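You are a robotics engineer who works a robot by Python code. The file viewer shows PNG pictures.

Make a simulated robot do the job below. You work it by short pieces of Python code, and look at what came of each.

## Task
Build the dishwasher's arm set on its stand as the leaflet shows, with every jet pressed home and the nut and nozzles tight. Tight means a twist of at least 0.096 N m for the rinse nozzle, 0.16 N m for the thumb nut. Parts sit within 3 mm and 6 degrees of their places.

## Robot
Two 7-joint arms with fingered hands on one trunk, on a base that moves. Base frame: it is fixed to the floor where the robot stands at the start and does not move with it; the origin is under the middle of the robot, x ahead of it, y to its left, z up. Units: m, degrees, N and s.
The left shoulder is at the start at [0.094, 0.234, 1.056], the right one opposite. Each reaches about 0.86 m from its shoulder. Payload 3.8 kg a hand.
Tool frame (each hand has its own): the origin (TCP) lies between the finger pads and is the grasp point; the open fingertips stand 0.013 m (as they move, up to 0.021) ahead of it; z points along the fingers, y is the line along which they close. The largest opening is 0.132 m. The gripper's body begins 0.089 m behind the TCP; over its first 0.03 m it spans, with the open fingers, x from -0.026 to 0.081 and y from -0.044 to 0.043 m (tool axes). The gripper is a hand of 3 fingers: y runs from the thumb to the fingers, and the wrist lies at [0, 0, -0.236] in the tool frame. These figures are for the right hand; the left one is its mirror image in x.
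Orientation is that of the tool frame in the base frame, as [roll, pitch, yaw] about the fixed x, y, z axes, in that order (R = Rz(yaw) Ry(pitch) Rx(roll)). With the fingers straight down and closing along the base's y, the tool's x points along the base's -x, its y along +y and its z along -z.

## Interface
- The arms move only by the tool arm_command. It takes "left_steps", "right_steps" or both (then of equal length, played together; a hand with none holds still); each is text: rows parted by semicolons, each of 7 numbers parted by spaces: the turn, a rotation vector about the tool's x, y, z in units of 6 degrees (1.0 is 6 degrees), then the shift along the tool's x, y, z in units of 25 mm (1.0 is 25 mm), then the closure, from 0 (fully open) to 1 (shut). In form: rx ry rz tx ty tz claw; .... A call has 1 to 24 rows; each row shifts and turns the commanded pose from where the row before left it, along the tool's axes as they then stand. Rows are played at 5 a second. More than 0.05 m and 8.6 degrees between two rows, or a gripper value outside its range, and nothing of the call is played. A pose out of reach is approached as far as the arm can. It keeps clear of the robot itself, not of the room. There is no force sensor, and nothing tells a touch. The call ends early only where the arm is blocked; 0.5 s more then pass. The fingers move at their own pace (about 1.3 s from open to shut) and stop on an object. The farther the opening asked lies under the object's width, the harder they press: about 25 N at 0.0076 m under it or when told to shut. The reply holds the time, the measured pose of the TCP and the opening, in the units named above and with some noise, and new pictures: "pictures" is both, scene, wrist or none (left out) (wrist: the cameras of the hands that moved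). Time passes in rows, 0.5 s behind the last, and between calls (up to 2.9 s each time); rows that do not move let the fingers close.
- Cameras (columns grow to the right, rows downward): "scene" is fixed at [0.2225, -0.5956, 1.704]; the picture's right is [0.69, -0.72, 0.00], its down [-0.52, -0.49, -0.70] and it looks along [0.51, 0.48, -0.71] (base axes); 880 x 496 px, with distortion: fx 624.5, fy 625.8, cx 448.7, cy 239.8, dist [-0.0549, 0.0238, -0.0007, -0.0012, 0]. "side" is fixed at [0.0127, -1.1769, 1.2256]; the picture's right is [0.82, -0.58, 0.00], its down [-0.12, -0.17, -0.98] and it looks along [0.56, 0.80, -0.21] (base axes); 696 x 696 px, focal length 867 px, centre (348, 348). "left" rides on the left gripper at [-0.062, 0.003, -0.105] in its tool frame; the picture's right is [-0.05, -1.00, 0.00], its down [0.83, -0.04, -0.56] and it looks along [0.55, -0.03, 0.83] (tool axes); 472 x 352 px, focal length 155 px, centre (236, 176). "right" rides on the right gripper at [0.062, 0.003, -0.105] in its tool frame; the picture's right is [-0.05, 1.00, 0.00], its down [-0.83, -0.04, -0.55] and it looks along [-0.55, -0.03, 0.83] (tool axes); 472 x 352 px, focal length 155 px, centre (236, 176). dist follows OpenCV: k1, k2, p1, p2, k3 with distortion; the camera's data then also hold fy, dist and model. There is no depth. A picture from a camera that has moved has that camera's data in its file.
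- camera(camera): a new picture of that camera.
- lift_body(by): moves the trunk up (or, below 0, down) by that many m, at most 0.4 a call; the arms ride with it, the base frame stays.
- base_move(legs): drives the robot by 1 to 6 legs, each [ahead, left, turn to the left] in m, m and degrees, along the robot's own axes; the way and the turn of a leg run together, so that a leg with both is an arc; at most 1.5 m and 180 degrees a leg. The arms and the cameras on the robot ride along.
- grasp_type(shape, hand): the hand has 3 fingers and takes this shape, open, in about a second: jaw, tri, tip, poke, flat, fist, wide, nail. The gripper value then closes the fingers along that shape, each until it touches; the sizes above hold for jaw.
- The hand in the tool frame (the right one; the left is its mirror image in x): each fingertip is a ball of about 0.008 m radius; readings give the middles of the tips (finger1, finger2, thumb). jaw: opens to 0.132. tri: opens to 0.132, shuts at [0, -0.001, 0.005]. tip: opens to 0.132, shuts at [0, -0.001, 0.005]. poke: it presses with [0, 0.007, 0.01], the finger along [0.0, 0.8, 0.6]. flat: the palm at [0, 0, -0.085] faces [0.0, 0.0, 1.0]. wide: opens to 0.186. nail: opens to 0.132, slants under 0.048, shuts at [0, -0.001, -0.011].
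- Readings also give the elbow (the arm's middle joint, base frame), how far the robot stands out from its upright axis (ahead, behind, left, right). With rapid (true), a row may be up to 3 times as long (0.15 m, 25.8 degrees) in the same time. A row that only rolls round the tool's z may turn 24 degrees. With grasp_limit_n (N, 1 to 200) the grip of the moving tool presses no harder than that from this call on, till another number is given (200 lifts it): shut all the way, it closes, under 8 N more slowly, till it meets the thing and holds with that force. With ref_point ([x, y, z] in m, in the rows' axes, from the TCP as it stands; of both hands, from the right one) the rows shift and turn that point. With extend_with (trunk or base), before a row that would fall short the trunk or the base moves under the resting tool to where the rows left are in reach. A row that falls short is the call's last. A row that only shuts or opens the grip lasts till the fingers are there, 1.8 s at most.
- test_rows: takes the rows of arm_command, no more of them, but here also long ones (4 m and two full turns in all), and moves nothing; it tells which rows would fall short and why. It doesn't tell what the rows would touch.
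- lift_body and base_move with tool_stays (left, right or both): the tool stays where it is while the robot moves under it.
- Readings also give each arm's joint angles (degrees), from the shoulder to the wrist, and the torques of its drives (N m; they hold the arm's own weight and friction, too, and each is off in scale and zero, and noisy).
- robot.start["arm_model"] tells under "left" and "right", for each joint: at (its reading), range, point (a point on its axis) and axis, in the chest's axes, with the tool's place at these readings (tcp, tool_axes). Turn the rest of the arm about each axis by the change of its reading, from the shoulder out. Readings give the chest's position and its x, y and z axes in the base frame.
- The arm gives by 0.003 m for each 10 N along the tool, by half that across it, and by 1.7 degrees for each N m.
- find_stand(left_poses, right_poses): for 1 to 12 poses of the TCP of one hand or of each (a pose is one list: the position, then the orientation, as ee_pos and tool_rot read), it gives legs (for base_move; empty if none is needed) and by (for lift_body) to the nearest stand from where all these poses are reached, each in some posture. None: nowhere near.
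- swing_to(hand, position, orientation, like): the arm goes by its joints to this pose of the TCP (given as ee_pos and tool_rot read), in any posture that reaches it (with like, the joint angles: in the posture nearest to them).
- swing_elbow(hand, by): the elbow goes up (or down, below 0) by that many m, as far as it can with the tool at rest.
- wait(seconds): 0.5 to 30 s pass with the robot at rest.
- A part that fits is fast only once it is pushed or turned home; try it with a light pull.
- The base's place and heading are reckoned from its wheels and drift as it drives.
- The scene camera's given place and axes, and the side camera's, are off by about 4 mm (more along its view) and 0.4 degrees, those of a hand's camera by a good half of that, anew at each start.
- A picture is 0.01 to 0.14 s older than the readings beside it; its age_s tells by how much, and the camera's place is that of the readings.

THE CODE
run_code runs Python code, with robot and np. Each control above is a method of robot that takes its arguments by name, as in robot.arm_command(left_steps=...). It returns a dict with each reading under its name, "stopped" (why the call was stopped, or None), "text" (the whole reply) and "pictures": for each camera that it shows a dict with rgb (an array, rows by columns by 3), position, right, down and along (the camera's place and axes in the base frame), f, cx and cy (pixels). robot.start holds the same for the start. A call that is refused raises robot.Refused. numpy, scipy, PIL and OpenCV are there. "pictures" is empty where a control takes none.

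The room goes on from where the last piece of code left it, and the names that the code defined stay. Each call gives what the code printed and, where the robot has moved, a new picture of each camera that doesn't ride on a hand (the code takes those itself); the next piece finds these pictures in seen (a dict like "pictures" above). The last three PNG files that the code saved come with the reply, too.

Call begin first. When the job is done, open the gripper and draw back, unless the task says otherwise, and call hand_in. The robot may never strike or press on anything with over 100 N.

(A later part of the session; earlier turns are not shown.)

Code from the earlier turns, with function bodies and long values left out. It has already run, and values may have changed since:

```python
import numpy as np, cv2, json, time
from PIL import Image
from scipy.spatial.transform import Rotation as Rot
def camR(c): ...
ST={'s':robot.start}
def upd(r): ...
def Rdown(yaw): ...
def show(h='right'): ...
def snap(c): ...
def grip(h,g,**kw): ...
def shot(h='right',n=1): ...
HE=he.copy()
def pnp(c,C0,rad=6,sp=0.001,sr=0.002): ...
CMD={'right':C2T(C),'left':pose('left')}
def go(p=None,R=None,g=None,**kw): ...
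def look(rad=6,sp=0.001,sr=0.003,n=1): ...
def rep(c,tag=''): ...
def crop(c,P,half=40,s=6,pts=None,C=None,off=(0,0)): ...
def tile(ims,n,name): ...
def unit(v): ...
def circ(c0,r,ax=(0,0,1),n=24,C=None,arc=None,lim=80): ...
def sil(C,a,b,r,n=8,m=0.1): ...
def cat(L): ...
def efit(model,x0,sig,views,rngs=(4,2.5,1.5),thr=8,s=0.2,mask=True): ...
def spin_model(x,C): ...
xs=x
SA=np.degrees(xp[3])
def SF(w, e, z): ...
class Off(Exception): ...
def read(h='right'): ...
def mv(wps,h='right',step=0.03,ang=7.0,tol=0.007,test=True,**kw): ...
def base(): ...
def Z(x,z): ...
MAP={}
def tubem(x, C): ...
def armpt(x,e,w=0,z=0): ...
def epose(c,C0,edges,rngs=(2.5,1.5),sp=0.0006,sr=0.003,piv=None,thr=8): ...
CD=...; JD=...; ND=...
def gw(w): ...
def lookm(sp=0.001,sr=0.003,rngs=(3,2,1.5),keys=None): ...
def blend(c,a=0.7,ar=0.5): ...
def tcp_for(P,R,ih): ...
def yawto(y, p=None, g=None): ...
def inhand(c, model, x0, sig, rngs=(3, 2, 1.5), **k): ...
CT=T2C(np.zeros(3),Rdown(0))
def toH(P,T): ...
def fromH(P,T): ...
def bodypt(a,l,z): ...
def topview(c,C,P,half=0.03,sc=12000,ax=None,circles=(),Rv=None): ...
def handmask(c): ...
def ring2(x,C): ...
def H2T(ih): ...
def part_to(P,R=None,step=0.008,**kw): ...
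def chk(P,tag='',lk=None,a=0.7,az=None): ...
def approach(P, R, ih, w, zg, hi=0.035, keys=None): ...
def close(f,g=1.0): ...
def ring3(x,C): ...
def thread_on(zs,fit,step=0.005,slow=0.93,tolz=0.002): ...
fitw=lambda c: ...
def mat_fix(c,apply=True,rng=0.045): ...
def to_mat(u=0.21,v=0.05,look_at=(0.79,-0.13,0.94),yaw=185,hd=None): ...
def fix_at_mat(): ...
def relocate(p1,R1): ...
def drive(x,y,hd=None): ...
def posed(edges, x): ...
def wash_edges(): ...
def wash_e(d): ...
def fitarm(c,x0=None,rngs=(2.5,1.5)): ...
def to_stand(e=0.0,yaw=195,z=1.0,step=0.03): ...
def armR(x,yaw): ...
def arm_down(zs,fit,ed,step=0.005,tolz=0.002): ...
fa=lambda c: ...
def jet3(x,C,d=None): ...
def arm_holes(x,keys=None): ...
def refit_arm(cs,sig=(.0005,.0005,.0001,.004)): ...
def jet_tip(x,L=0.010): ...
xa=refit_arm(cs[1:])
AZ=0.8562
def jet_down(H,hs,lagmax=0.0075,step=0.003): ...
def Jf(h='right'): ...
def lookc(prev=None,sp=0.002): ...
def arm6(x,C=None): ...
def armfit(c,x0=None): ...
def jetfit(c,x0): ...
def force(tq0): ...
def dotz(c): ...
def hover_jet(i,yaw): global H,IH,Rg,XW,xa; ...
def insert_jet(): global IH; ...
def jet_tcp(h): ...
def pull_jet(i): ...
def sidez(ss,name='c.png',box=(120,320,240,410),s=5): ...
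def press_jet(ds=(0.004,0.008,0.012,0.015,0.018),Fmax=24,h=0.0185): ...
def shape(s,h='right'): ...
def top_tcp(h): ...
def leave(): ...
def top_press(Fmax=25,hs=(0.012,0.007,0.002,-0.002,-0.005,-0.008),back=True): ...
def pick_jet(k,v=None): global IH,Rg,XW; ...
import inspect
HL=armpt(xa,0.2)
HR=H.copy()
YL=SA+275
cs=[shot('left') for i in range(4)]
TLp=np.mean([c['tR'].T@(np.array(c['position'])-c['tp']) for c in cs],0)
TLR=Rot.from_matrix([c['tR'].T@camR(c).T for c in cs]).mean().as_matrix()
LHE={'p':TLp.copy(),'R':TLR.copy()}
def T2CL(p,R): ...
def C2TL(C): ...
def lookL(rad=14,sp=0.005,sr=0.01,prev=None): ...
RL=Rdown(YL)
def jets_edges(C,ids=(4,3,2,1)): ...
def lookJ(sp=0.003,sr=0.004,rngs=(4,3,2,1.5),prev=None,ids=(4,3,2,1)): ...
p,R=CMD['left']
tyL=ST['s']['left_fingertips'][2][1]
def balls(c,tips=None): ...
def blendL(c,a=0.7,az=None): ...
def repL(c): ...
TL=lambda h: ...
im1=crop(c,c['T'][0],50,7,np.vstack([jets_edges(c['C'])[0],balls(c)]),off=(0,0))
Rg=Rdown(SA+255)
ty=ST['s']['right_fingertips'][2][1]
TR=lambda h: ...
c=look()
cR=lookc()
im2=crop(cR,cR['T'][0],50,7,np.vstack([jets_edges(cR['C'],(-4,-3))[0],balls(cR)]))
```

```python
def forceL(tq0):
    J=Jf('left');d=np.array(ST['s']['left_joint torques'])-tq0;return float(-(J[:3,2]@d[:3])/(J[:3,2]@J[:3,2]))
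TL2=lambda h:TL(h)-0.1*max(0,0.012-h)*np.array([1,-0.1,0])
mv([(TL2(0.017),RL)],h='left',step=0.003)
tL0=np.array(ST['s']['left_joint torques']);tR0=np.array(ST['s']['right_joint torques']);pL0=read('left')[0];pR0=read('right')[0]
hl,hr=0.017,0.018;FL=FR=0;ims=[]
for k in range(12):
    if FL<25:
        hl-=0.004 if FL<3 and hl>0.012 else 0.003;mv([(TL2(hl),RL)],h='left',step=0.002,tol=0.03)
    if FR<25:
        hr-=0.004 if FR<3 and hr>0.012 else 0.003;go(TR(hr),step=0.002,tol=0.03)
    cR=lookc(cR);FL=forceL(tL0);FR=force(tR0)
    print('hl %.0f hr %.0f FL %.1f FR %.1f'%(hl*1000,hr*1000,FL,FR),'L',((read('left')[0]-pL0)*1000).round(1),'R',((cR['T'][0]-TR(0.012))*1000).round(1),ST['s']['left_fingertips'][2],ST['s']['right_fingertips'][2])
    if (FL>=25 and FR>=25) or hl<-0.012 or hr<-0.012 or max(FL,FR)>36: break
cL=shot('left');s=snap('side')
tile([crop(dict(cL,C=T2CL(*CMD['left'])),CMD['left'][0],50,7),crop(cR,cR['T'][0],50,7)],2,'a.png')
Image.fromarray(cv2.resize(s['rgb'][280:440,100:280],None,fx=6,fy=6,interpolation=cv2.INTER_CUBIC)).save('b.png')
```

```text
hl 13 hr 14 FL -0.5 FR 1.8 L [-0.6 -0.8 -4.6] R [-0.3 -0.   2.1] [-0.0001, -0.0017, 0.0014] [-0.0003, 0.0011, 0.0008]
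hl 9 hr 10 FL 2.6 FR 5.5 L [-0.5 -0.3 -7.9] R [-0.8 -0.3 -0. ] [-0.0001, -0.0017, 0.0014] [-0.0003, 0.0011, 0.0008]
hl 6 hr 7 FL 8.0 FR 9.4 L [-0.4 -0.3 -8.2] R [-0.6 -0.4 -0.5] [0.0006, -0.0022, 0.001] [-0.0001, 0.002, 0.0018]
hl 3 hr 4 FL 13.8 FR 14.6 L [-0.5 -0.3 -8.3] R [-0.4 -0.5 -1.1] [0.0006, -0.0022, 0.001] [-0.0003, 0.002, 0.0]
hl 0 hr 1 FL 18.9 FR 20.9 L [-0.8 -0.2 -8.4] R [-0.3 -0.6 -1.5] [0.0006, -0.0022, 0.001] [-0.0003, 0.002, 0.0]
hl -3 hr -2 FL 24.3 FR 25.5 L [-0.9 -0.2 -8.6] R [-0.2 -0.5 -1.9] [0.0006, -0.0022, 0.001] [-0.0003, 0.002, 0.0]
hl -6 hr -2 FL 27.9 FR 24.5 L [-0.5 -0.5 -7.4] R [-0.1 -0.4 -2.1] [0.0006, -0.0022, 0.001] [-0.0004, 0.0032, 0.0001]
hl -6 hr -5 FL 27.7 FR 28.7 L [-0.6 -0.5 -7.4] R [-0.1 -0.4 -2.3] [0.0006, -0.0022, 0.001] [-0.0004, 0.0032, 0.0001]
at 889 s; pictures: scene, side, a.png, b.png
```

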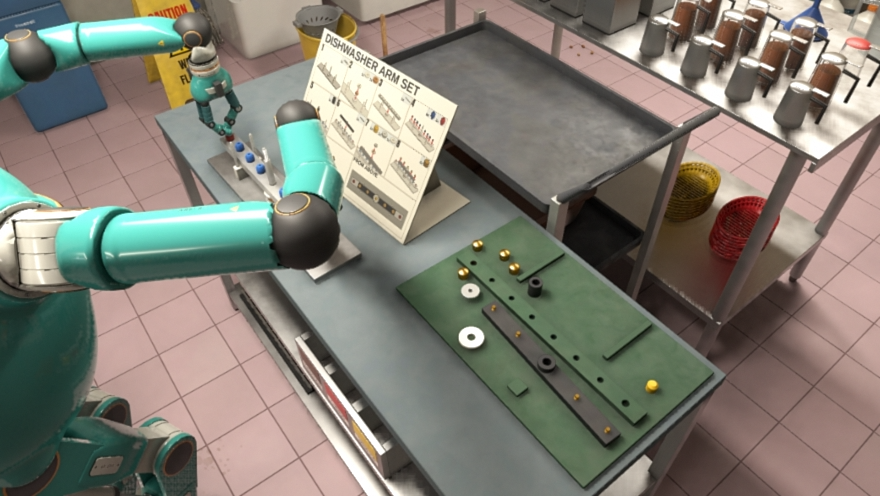

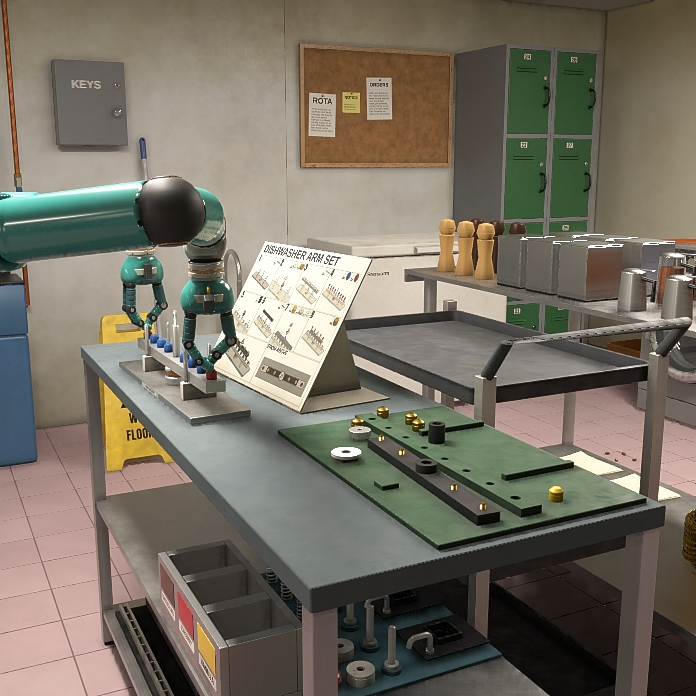

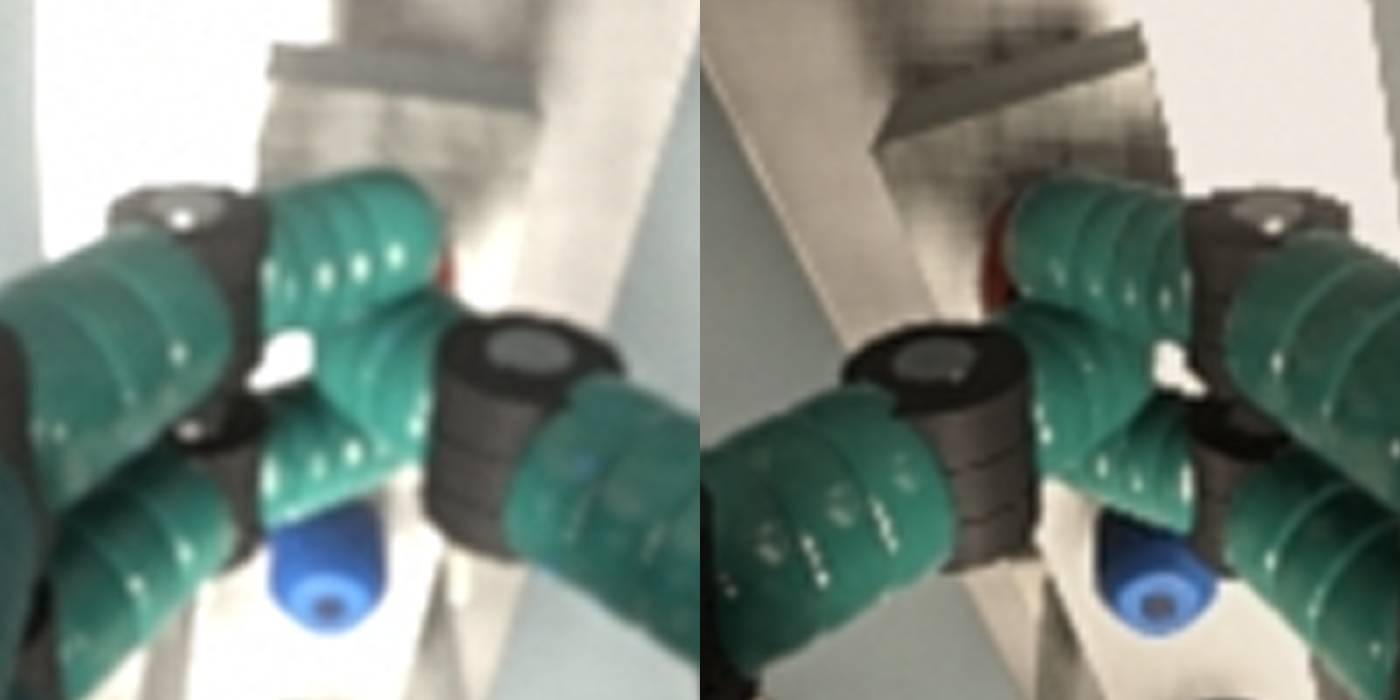

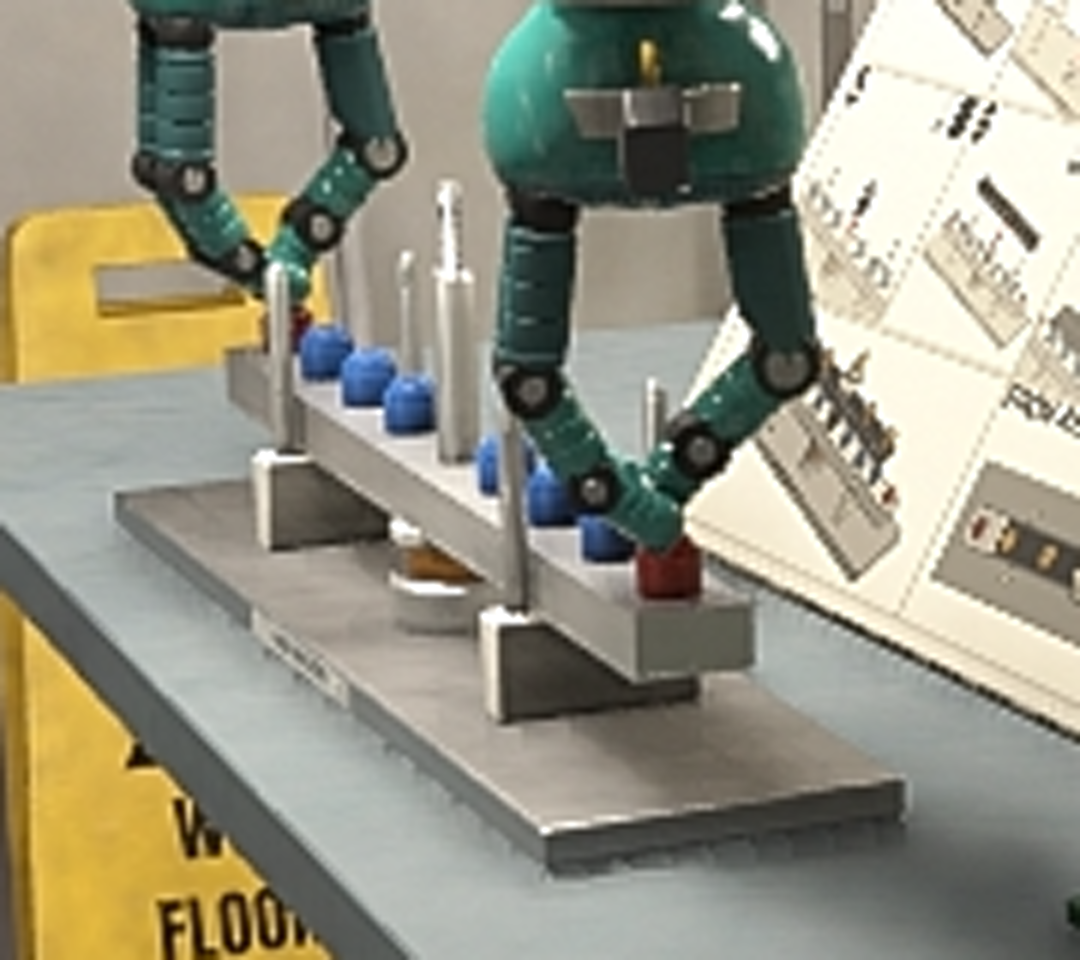

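```python
for h_ in (0.0,0.005,0.010):
    mv([(TL2(h_),RL)],h='left',step=0.003,tol=0.03);go(TR(h_),step=0.003,tol=0.03)
mv([(TL2(0.04),RL)],h='left',step=0.005,tol=0.02);go(TR(0.04),step=0.005,tol=0.02)
mv([(Z(HL,1.03),RL)],h='left');grip('left',0.5)
H=HR.copy()
grip('right',gw(0.028));go(jet_tcp(0.045),step=0.01);c=look();blend(c,0.5,0.3);go(jet_tcp(0.028),step=0.006);c=look();blend(c,0.4,0.3)
ok,s0,s1=pull_jet(-4);print(ok)
tile([cv2.resize(s['rgb'][300:420,110:260],None,fx=5,fy=5,interpolation=cv2.INTER_CUBIC) for s in (s0,s1)],2,'a.png')
```

```text
closed 0.0115 [[0.0118, 0.0147, 0.0039], [-0.0117, 0.0135, 0.0052], [-0.0008, -0.0122, 0.0037]]
 pull: hand rose 3.44, arm at the jet rose 2.99 pitch -0.56 (75, 0.097)
 arm z 1.27 pitch 0.01 jet gap -0.12
True
at 910 s; pictures: scene, side, a.png
```

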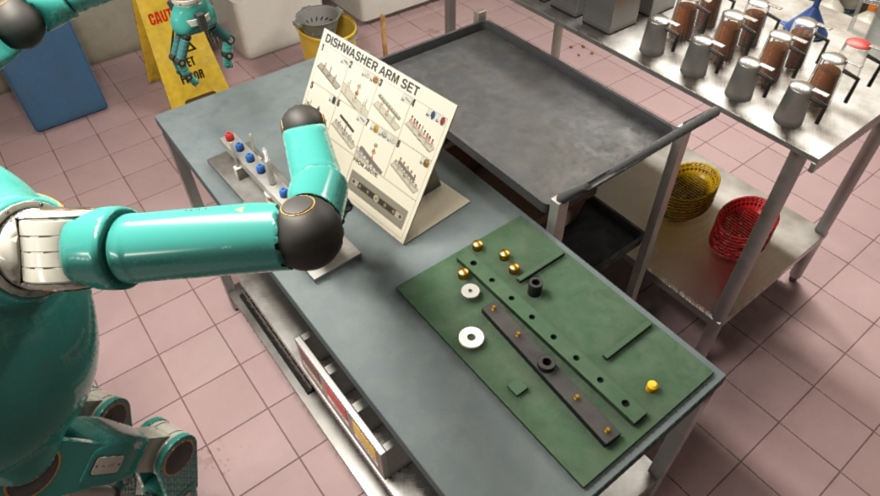

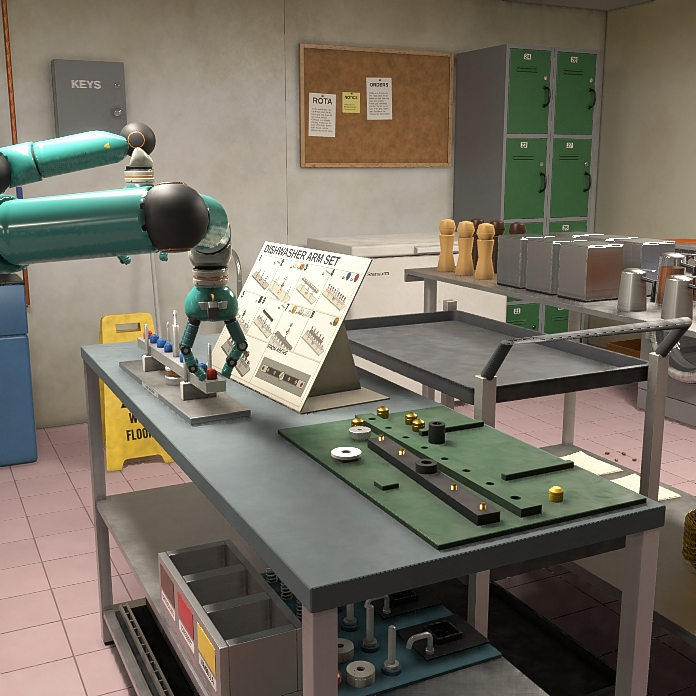

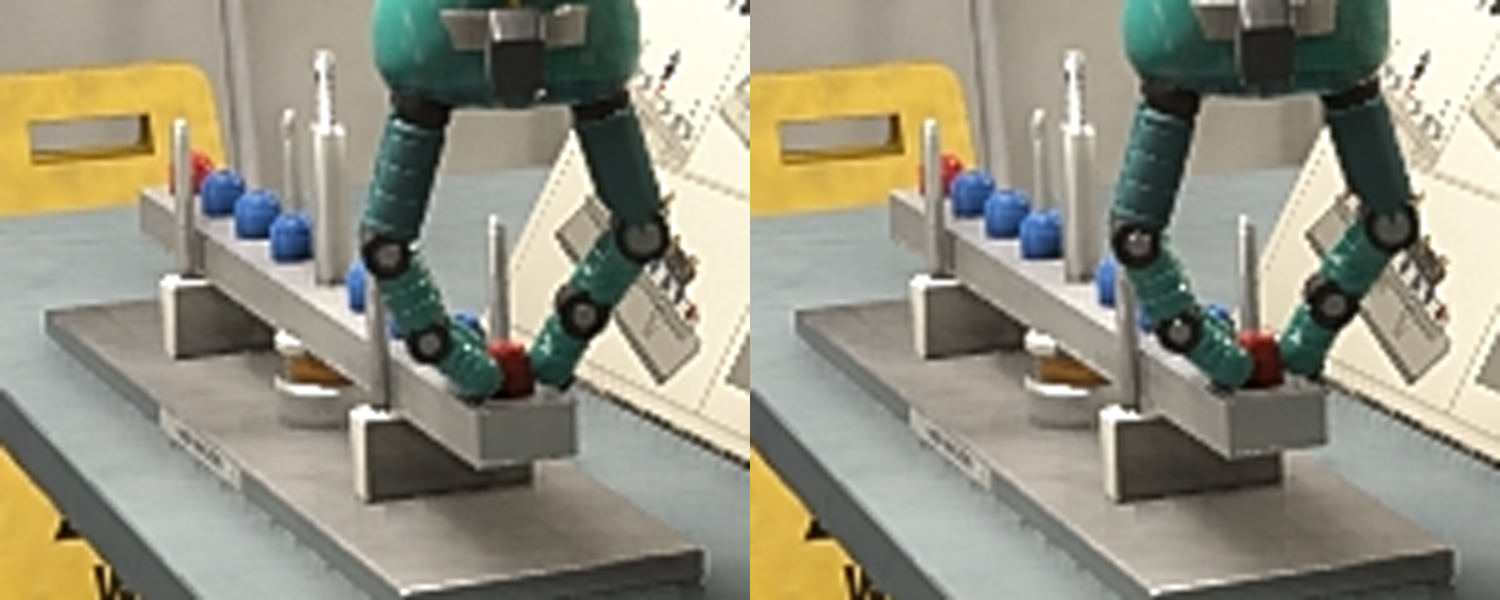

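```python
go(Z(CMD['right'][0],0.92),step=0.008);go(Z(CMD['right'][0],0.98))
s00=snap('side')
JL=lambda h:Z(tcp_for(HL,RL,(0,0.002,0)),AZ+h)
mv([(JL(0.07),RL,gw(0.03))],h='left');c=lookJ(0.002,0.002,(4,3,2,1.5),ids=(4,2,1));repL(c);blendL(c,0.6,0.0)
mv([(JL(0.032),RL)],h='left',step=0.008);c=lookJ(0.002,0.002,(3,2,1.5));repL(c);blendL(c,0.5,0.0)
im0=crop(c,c['T'][0],50,5,np.vstack([jets_edges(c['C'])[0],balls(c)]))
mv([(JL(0.0142),RL)],h='left',step=0.003);c=lookJ(0.002,0.002,(3,2,1.5));repL(c)
im1=crop(c,c['T'][0],50,5)
if np.linalg.norm((c['T'][0]-JL(0.0142))[:2])>0.0025: tile([im0,im1],2,'a.png');raise Off('off')
grip('left',1.0,grasp_limit_n=15);upd(robot.wait(seconds=1.5));print(ST['s']['left_opening'],ST['s']['left_fingertips'])
c0=lookJ(0.002,0.002,(3,2,1.5));s0=snap('side');z0=read('left')[0][2];p0=CMD['left'][0].copy()
mv([(p0+[0,0,0.0045],RL)],h='left',step=0.002,tol=0.02);c1=lookJ(0.002,0.002,(3,2,1.5),prev=c0);s1=snap('side');print('hand rose',(read('left')[0][2]-z0)*1000,'relative to the blue jets',((c1['T'][0]-c0['T'][0])*1000).round(2))
mv([(p0,RL)],h='left',step=0.002,tol=0.02);grip('left',gw(0.028));mv([(JL(0.06),RL)],h='left',step=0.006);mv([(Z(HL,1.03),RL)],h='left');s2=snap('side')
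tile([im0,im1,crop(c0,c0['T'][0],50,5),crop(c1,c1['T'][0],50,5)],4,'a.png')
def grid(im):
    im=im.copy();im[::40,::4]=(255,0,255);return im
tile([grid(cv2.resize(s['rgb'][310:390,125:205],None,fx=8,fy=8,interpolation=cv2.INTER_CUBIC)) for s in (s00,s0,s1,s2)],2,'b.png')
```

```text
L (185, 0.399) [-0.2  -0.07  0.08] [ 0.19  0.01 -0.17]
L (261, 0.475) [0.64 1.64 1.22] [ 0.43 -0.05 -0.23]
L (262, 0.39) [1.01 0.81 1.73] [ 0.56 -0.03 -0.24]
0.0092 [[-0.0114, 0.0108, 0.0052], [0.0124, 0.0141, 0.0051], [0.0, -0.0121, 0.0027]]
hand rose 2.3999999999999577 relative to the blue jets [-0.04  1.21  2.21]
at 926 s; pictures: scene, side, a.png, b.png
```

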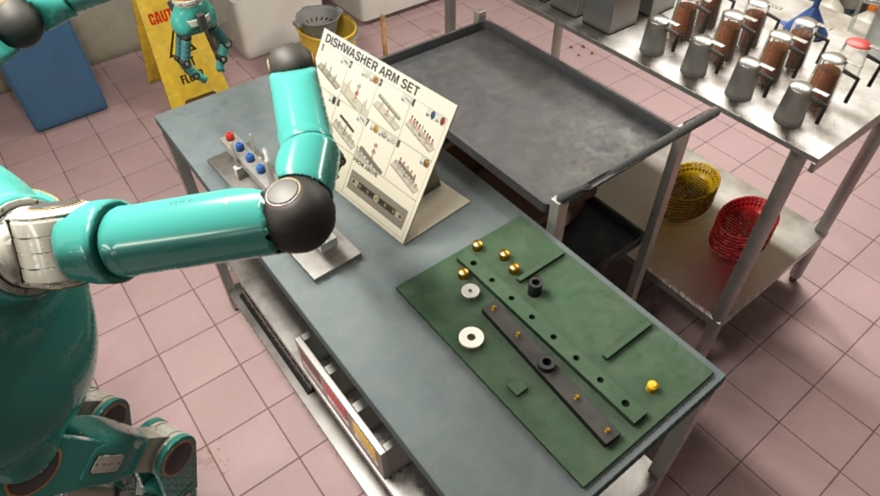

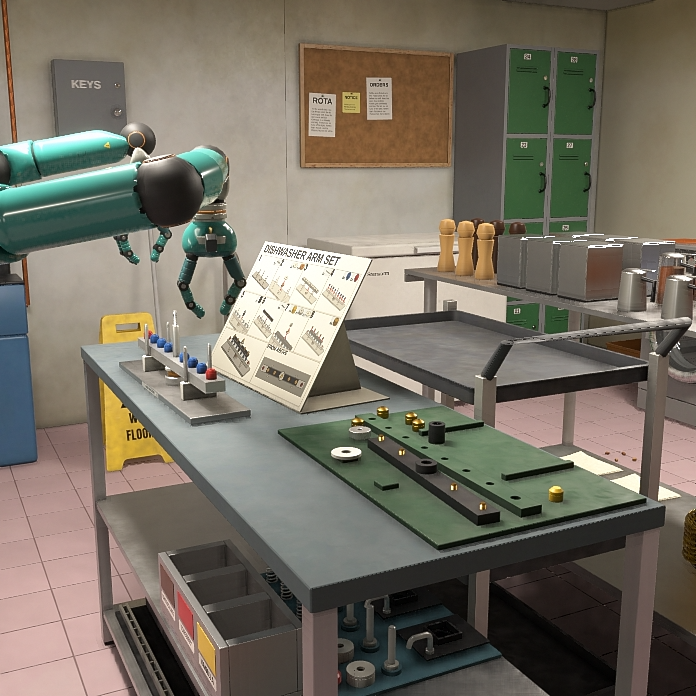

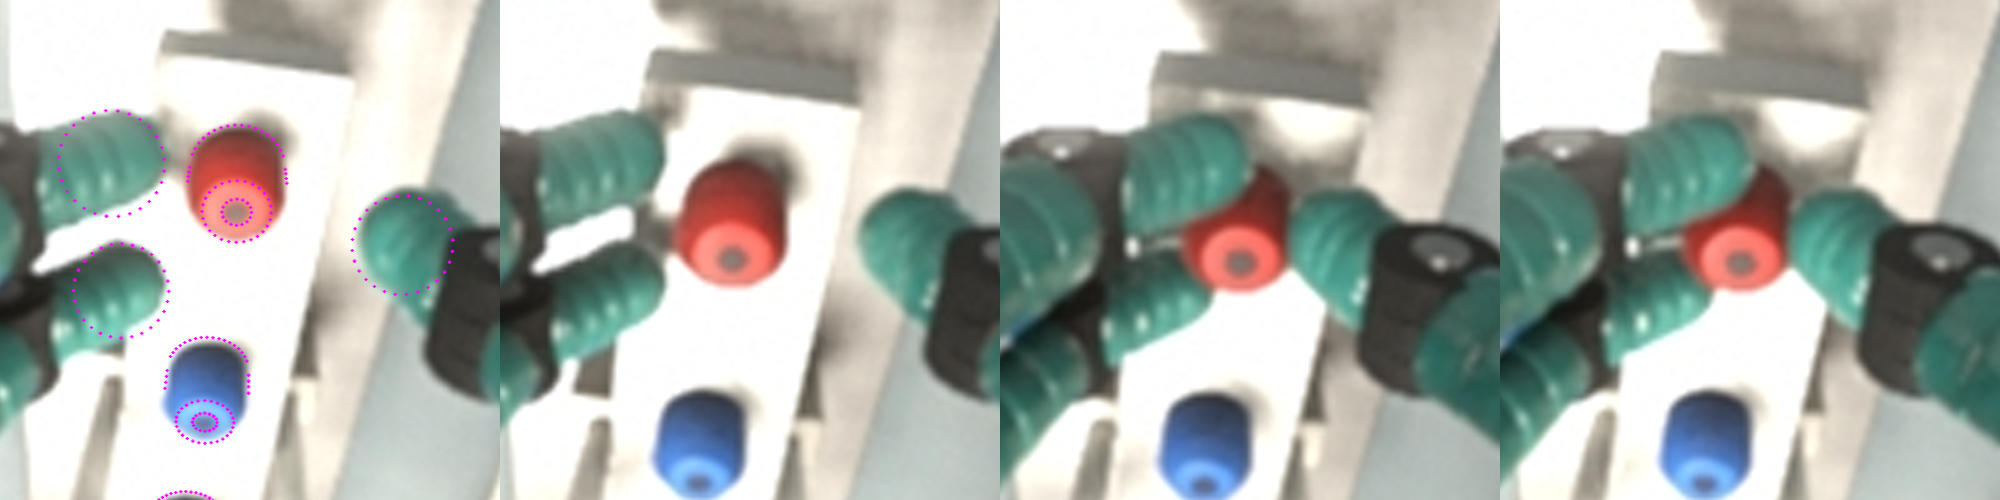

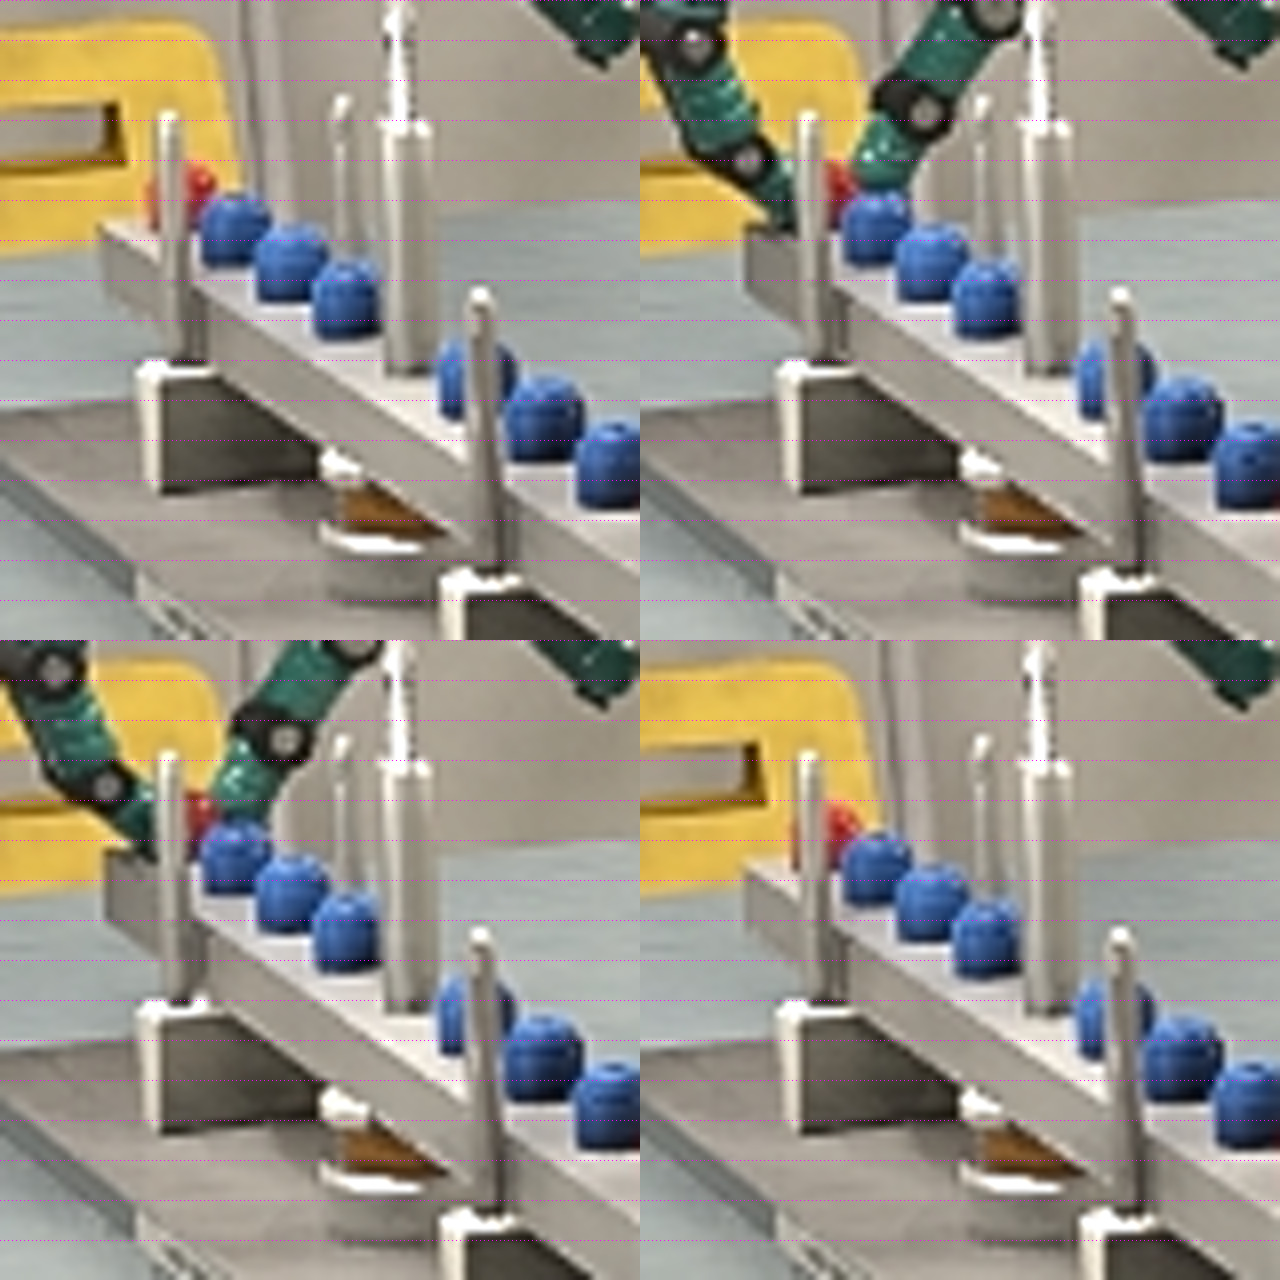

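```python
mv([(np.array([0.5,0.72,1.07]),Rdown(235),0.5),(bodypt(0.25,0.42,1.088),Rdown(199),0.5)],h='left');show('left')
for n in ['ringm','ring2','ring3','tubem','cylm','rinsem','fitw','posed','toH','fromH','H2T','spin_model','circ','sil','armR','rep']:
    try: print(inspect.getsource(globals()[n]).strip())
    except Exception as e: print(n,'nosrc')
print({k:(v[0].__name__ if callable(v[0]) else v[0],np.round(v[1],4)) for k,v in MAP.items()},ND,CD,xs)
```

```text
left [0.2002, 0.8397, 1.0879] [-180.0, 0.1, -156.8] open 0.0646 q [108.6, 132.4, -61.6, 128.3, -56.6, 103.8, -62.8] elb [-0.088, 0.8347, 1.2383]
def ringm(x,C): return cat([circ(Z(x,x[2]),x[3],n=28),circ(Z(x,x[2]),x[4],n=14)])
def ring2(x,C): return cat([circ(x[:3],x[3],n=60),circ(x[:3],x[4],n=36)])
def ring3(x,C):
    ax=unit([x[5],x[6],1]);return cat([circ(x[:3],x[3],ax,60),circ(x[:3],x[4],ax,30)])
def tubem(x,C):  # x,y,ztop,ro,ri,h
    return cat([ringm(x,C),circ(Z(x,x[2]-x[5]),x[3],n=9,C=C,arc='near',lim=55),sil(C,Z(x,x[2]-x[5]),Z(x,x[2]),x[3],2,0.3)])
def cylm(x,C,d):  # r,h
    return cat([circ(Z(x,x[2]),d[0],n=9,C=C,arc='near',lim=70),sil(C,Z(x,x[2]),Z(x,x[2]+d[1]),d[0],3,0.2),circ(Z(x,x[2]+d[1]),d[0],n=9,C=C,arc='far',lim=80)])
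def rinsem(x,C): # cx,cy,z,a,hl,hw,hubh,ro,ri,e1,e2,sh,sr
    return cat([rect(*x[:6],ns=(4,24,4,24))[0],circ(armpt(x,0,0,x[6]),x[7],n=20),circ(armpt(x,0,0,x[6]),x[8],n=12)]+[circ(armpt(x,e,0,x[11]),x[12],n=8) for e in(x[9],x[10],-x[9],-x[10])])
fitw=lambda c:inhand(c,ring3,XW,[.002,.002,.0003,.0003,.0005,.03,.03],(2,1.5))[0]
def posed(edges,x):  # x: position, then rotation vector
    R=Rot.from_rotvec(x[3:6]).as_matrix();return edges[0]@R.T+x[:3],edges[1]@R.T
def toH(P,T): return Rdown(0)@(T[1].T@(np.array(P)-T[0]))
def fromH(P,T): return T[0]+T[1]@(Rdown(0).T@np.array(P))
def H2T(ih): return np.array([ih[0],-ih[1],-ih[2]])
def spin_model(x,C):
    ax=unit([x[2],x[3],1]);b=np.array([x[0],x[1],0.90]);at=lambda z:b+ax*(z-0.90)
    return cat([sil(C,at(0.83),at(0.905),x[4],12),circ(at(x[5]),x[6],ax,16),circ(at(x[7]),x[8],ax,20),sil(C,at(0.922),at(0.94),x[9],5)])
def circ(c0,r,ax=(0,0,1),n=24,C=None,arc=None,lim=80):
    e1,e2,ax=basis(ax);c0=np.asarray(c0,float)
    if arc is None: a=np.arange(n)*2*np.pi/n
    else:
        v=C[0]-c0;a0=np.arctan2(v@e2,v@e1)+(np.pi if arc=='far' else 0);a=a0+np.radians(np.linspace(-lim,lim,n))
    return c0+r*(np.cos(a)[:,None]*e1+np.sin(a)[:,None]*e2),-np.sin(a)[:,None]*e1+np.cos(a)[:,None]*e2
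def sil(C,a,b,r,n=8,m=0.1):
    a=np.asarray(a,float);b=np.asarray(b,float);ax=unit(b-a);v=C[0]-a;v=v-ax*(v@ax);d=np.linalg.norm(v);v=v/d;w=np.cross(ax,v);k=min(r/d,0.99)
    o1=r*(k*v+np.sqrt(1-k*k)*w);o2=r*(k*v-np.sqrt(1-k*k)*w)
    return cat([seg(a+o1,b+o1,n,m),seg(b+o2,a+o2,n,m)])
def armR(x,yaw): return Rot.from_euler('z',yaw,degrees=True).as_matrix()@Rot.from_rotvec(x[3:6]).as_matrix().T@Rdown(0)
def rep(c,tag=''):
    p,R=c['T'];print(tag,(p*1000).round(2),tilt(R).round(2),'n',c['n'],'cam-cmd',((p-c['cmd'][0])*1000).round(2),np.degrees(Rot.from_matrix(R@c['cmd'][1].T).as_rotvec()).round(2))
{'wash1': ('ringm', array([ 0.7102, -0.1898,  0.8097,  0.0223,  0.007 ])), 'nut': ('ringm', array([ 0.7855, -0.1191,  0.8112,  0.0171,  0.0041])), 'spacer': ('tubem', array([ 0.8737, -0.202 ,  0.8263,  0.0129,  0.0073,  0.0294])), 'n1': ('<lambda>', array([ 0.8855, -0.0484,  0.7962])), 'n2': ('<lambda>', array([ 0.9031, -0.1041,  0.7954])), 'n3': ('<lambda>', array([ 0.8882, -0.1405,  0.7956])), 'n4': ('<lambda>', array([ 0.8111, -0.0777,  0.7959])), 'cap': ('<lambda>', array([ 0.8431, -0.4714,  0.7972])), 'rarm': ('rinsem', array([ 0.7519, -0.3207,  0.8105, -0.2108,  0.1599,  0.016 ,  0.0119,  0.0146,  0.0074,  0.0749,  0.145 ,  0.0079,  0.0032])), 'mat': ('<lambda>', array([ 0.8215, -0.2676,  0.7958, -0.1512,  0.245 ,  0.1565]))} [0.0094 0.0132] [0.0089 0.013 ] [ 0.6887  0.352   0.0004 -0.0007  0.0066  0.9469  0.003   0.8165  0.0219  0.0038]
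at 930 s; pictures: scene, side
```

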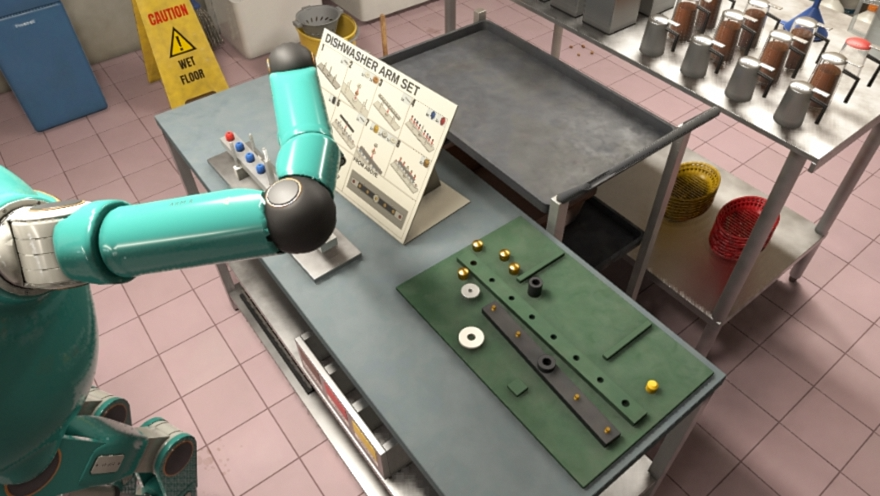

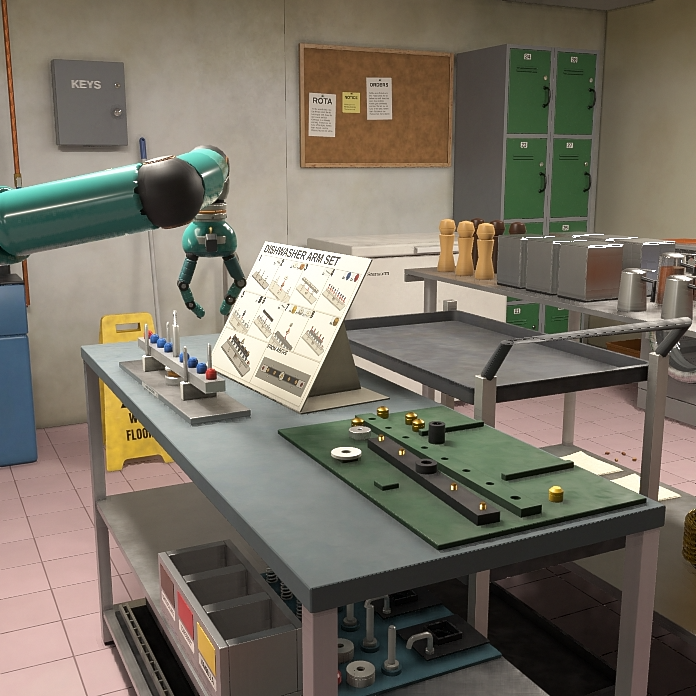

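```python
b=MAP['spacer'][1].copy();to_mat(0.21,0.05)
Rg=Rdown(185);c,Tg=approach(b[:3],Rg,(0,0.003,0),0.044,b[2]-0.011+0.0045)
x,sd,q=efit(tubem,b,[.002,.002,.0003,.0003,.0003,.001],[c],(3,2,1.5));print(((x-b)*1000).round(2),q)
go(Tg,step=0.004);c=lookm();rep(c)
Image.fromarray(crop(c,b[:3],50,9,tubem(b,c['C'])[0])).save('a.png')
```

```text
matfix 0.0 -3.0 score 427 next 229
(329, 0.132)
fix [ 1.6  0.  -1. ] -0.2
 [ 874.23 -204.32  854.16] [  -0.06    0.05 -175.13] n (157, 0.188) cam-cmd [ 0.27  0.65 -0.66] [ 0.05  0.06 -0.13]
 [ 874.04 -205.66  836.41] [  -0.1     0.09 -175.08] n (149, 0.219) cam-cmd [ 0.08 -0.69  0.59] [ 0.09  0.1  -0.08]
[-0.13  0.05 -0.01 -0.21  0.08  0.27] (48, 0.197)
 [ 873.97 -205.47  820.18] [  -0.05   -0.03 -175.08] n (144, 0.338) cam-cmd [ 0.01 -0.51  0.36] [-0.05  0.02 -0.06]
at 944 s; pictures: scene, side, a.png
```

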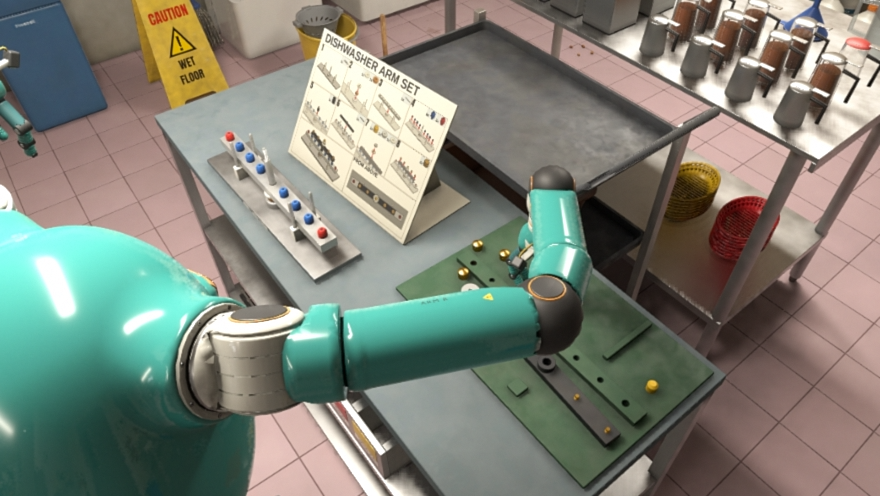

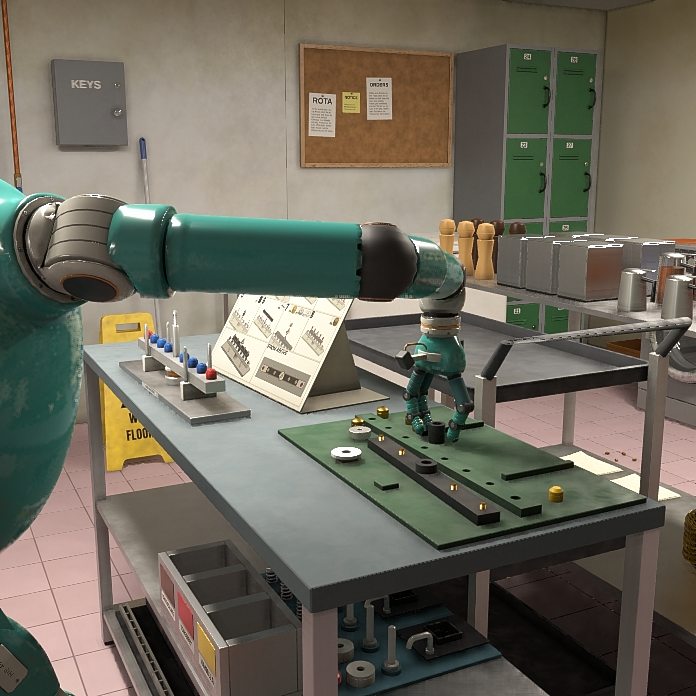

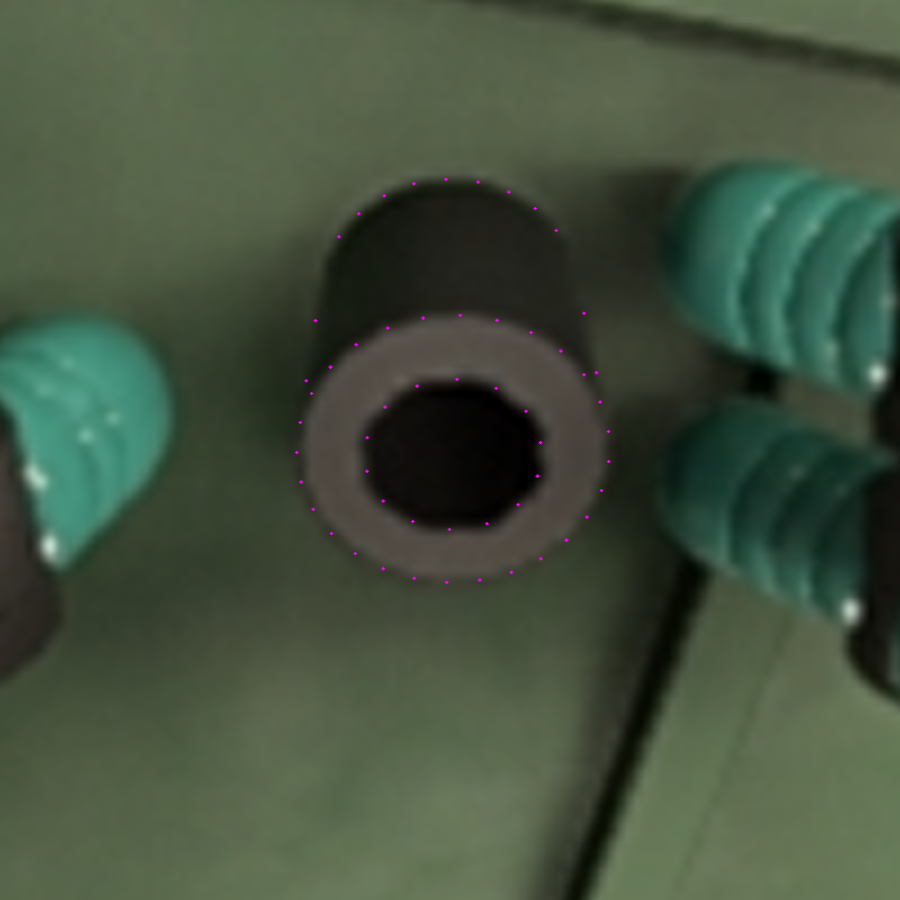

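```python
def tube3(x,C): # top x,y,z, ro, ri, tilt x,y
    ax=unit([x[5],x[6],1]);bt=x[:3]-ax*0.030
    return cat([circ(x[:3],x[3],ax,40),circ(x[:3],x[4],ax,24),circ(bt,x[3],ax,14,C=C,arc='near',lim=65),sil(C,bt,x[:3],x[3],4,0.15)])
go(CMD['right'][0]+Rg@np.array([0,0.0012,0]),step=0.002)
del MAP['spacer'];close(12);c=lookm();h0=toH(b[:3],c['T'])
x,sd,q=inhand(c,tube3,np.r_[h0,0.0128,0.0074,0,0],[.003,.003,.0003,.0002,.0002,.03,.03]);print((h0*1000).round(2),'ih',(x*1000).round(2),q)
im0=crop(c,(0,0,-0.004),35,9,tube3(x,CT)[0],C=CT)
go(CMD['right'][0]+[0,0,0.012],step=0.003);go(CMD['right'][0]+[0,0,0.04],step=0.01);c=lookm()
x,sd,q=inhand(c,tube3,x,[.003,.003,.0003,.0002,.0002,.03,.03]);print('ih',(x*1000).round(2),q,c['open']);XW=x
tile([im0,crop(c,(0,0,-0.004),35,9,tube3(x,CT)[0],C=CT)],2,'a.png')
```

```text
closed 0.0167 [[0.0121, 0.0157, 0.005], [-0.0119, 0.0162, 0.005], [0.0, -0.016, 0.0023]]
[ 0.19 -1.86  6.24] ih [ -0.43  -2.73   6.25  12.64   7.49 -18.66 -29.96] (69, 0.144)
ih [ -0.56  -2.72   6.41  12.93   7.49 -12.47 -29.97] (66, 0.165) 0.0166
at 948 s; pictures: scene, side, a.png
```

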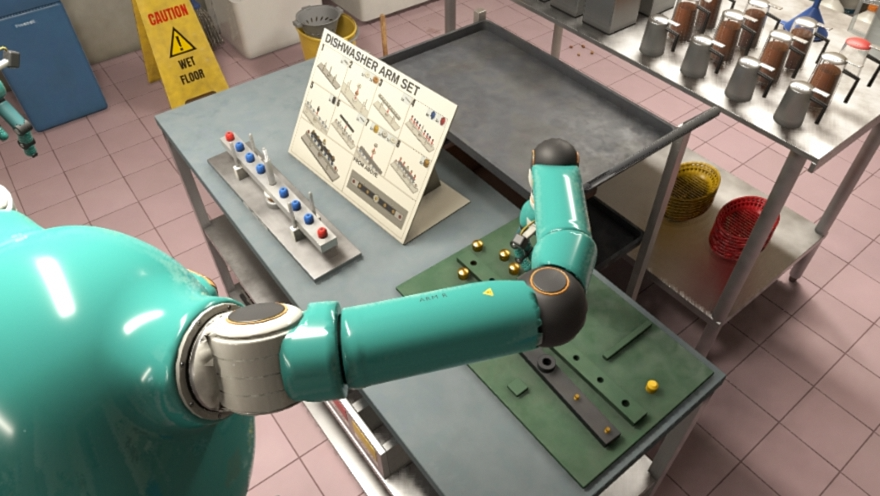

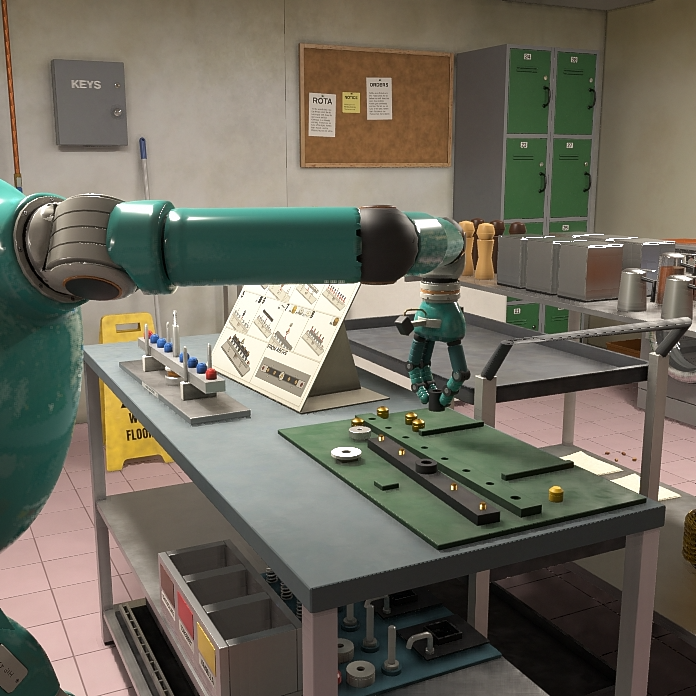

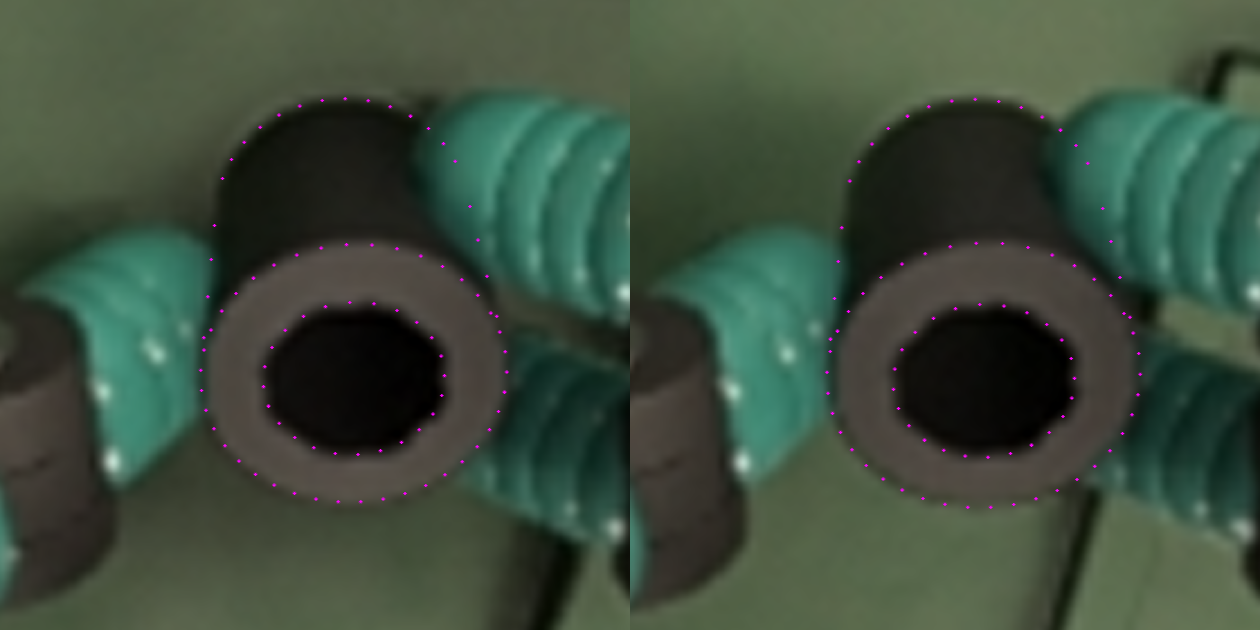

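```python
to_stand(0,195);yawto(SA+255,SF(0,0,1.0));Rg=Rdown(SA+255)
fits=[]
for i in range(2):
    c=look();x,sd,q=inhand(c,tube3,XW,[.002,.002,.0002,.0002,.0002,.03,.03],(2,1.5));fits.append(x);print((x*1000).round(2),q)
XW=np.mean(fits,0);IH=XW[:3].copy()
def upright(x,yaw):
    ax=unit([x[0],x[1],1]);rv=np.cross(ax,[0,0,1]);return Rot.from_euler('z',yaw,degrees=True).as_matrix()@Rot.from_rotvec(rv).as_matrix()@Rdown(0)
Rg=upright(XW[5:7],SA+255);print(Rg@Rdown(0).T@unit([XW[5],XW[6],1]))
part_to(SF(0,0,0.995),step=0.012);c=look();rep(c);blend(c,0.8,0.7)
part_to(SF(0,0,0.985),step=0.012);c=look();rep(c);blend(c,0.5,0.5)
x,sd,q=inhand(c,tube3,XW,[.002,.002,.0002,.0002,.0002,.03,.03],(2,1.5));print((x*1000).round(2),q)
tile([crop(c,(0,0,-0.004),40,9,tube3(XW,CT)[0],C=CT),crop(c,SF(0,0,0.94),40,9,spin_model(xs,c['C'])[0])],2,'a.png')
```

```text
n 70
fix [-1.6  0.8 -0.1] -0.37
[-0.33 -2.12  6.41 12.77  7.62 14.53 -3.04] (69, 0.172)
[-0.33 -2.13  6.41 12.79  7.61 12.87 -3.04] (71, 0.159)
[-0. -0.  1.]
 [690.75 351.79 988.77] [  -0.42   -0.7  -111.42] n 55 cam-cmd [0.21 0.94 0.19] [-0.03 -0.03  0.07]
 [690.06 350.02 978.87] [  -0.38   -0.71 -111.45] n 51 cam-cmd [-0.48 -0.82  0.28] [-0.05 -0.07  0.04]
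[-0.33 -2.1   6.42 12.76  7.64 12.97 -2.92] (68, 0.143)
at 959 s; pictures: scene, side, a.png
```

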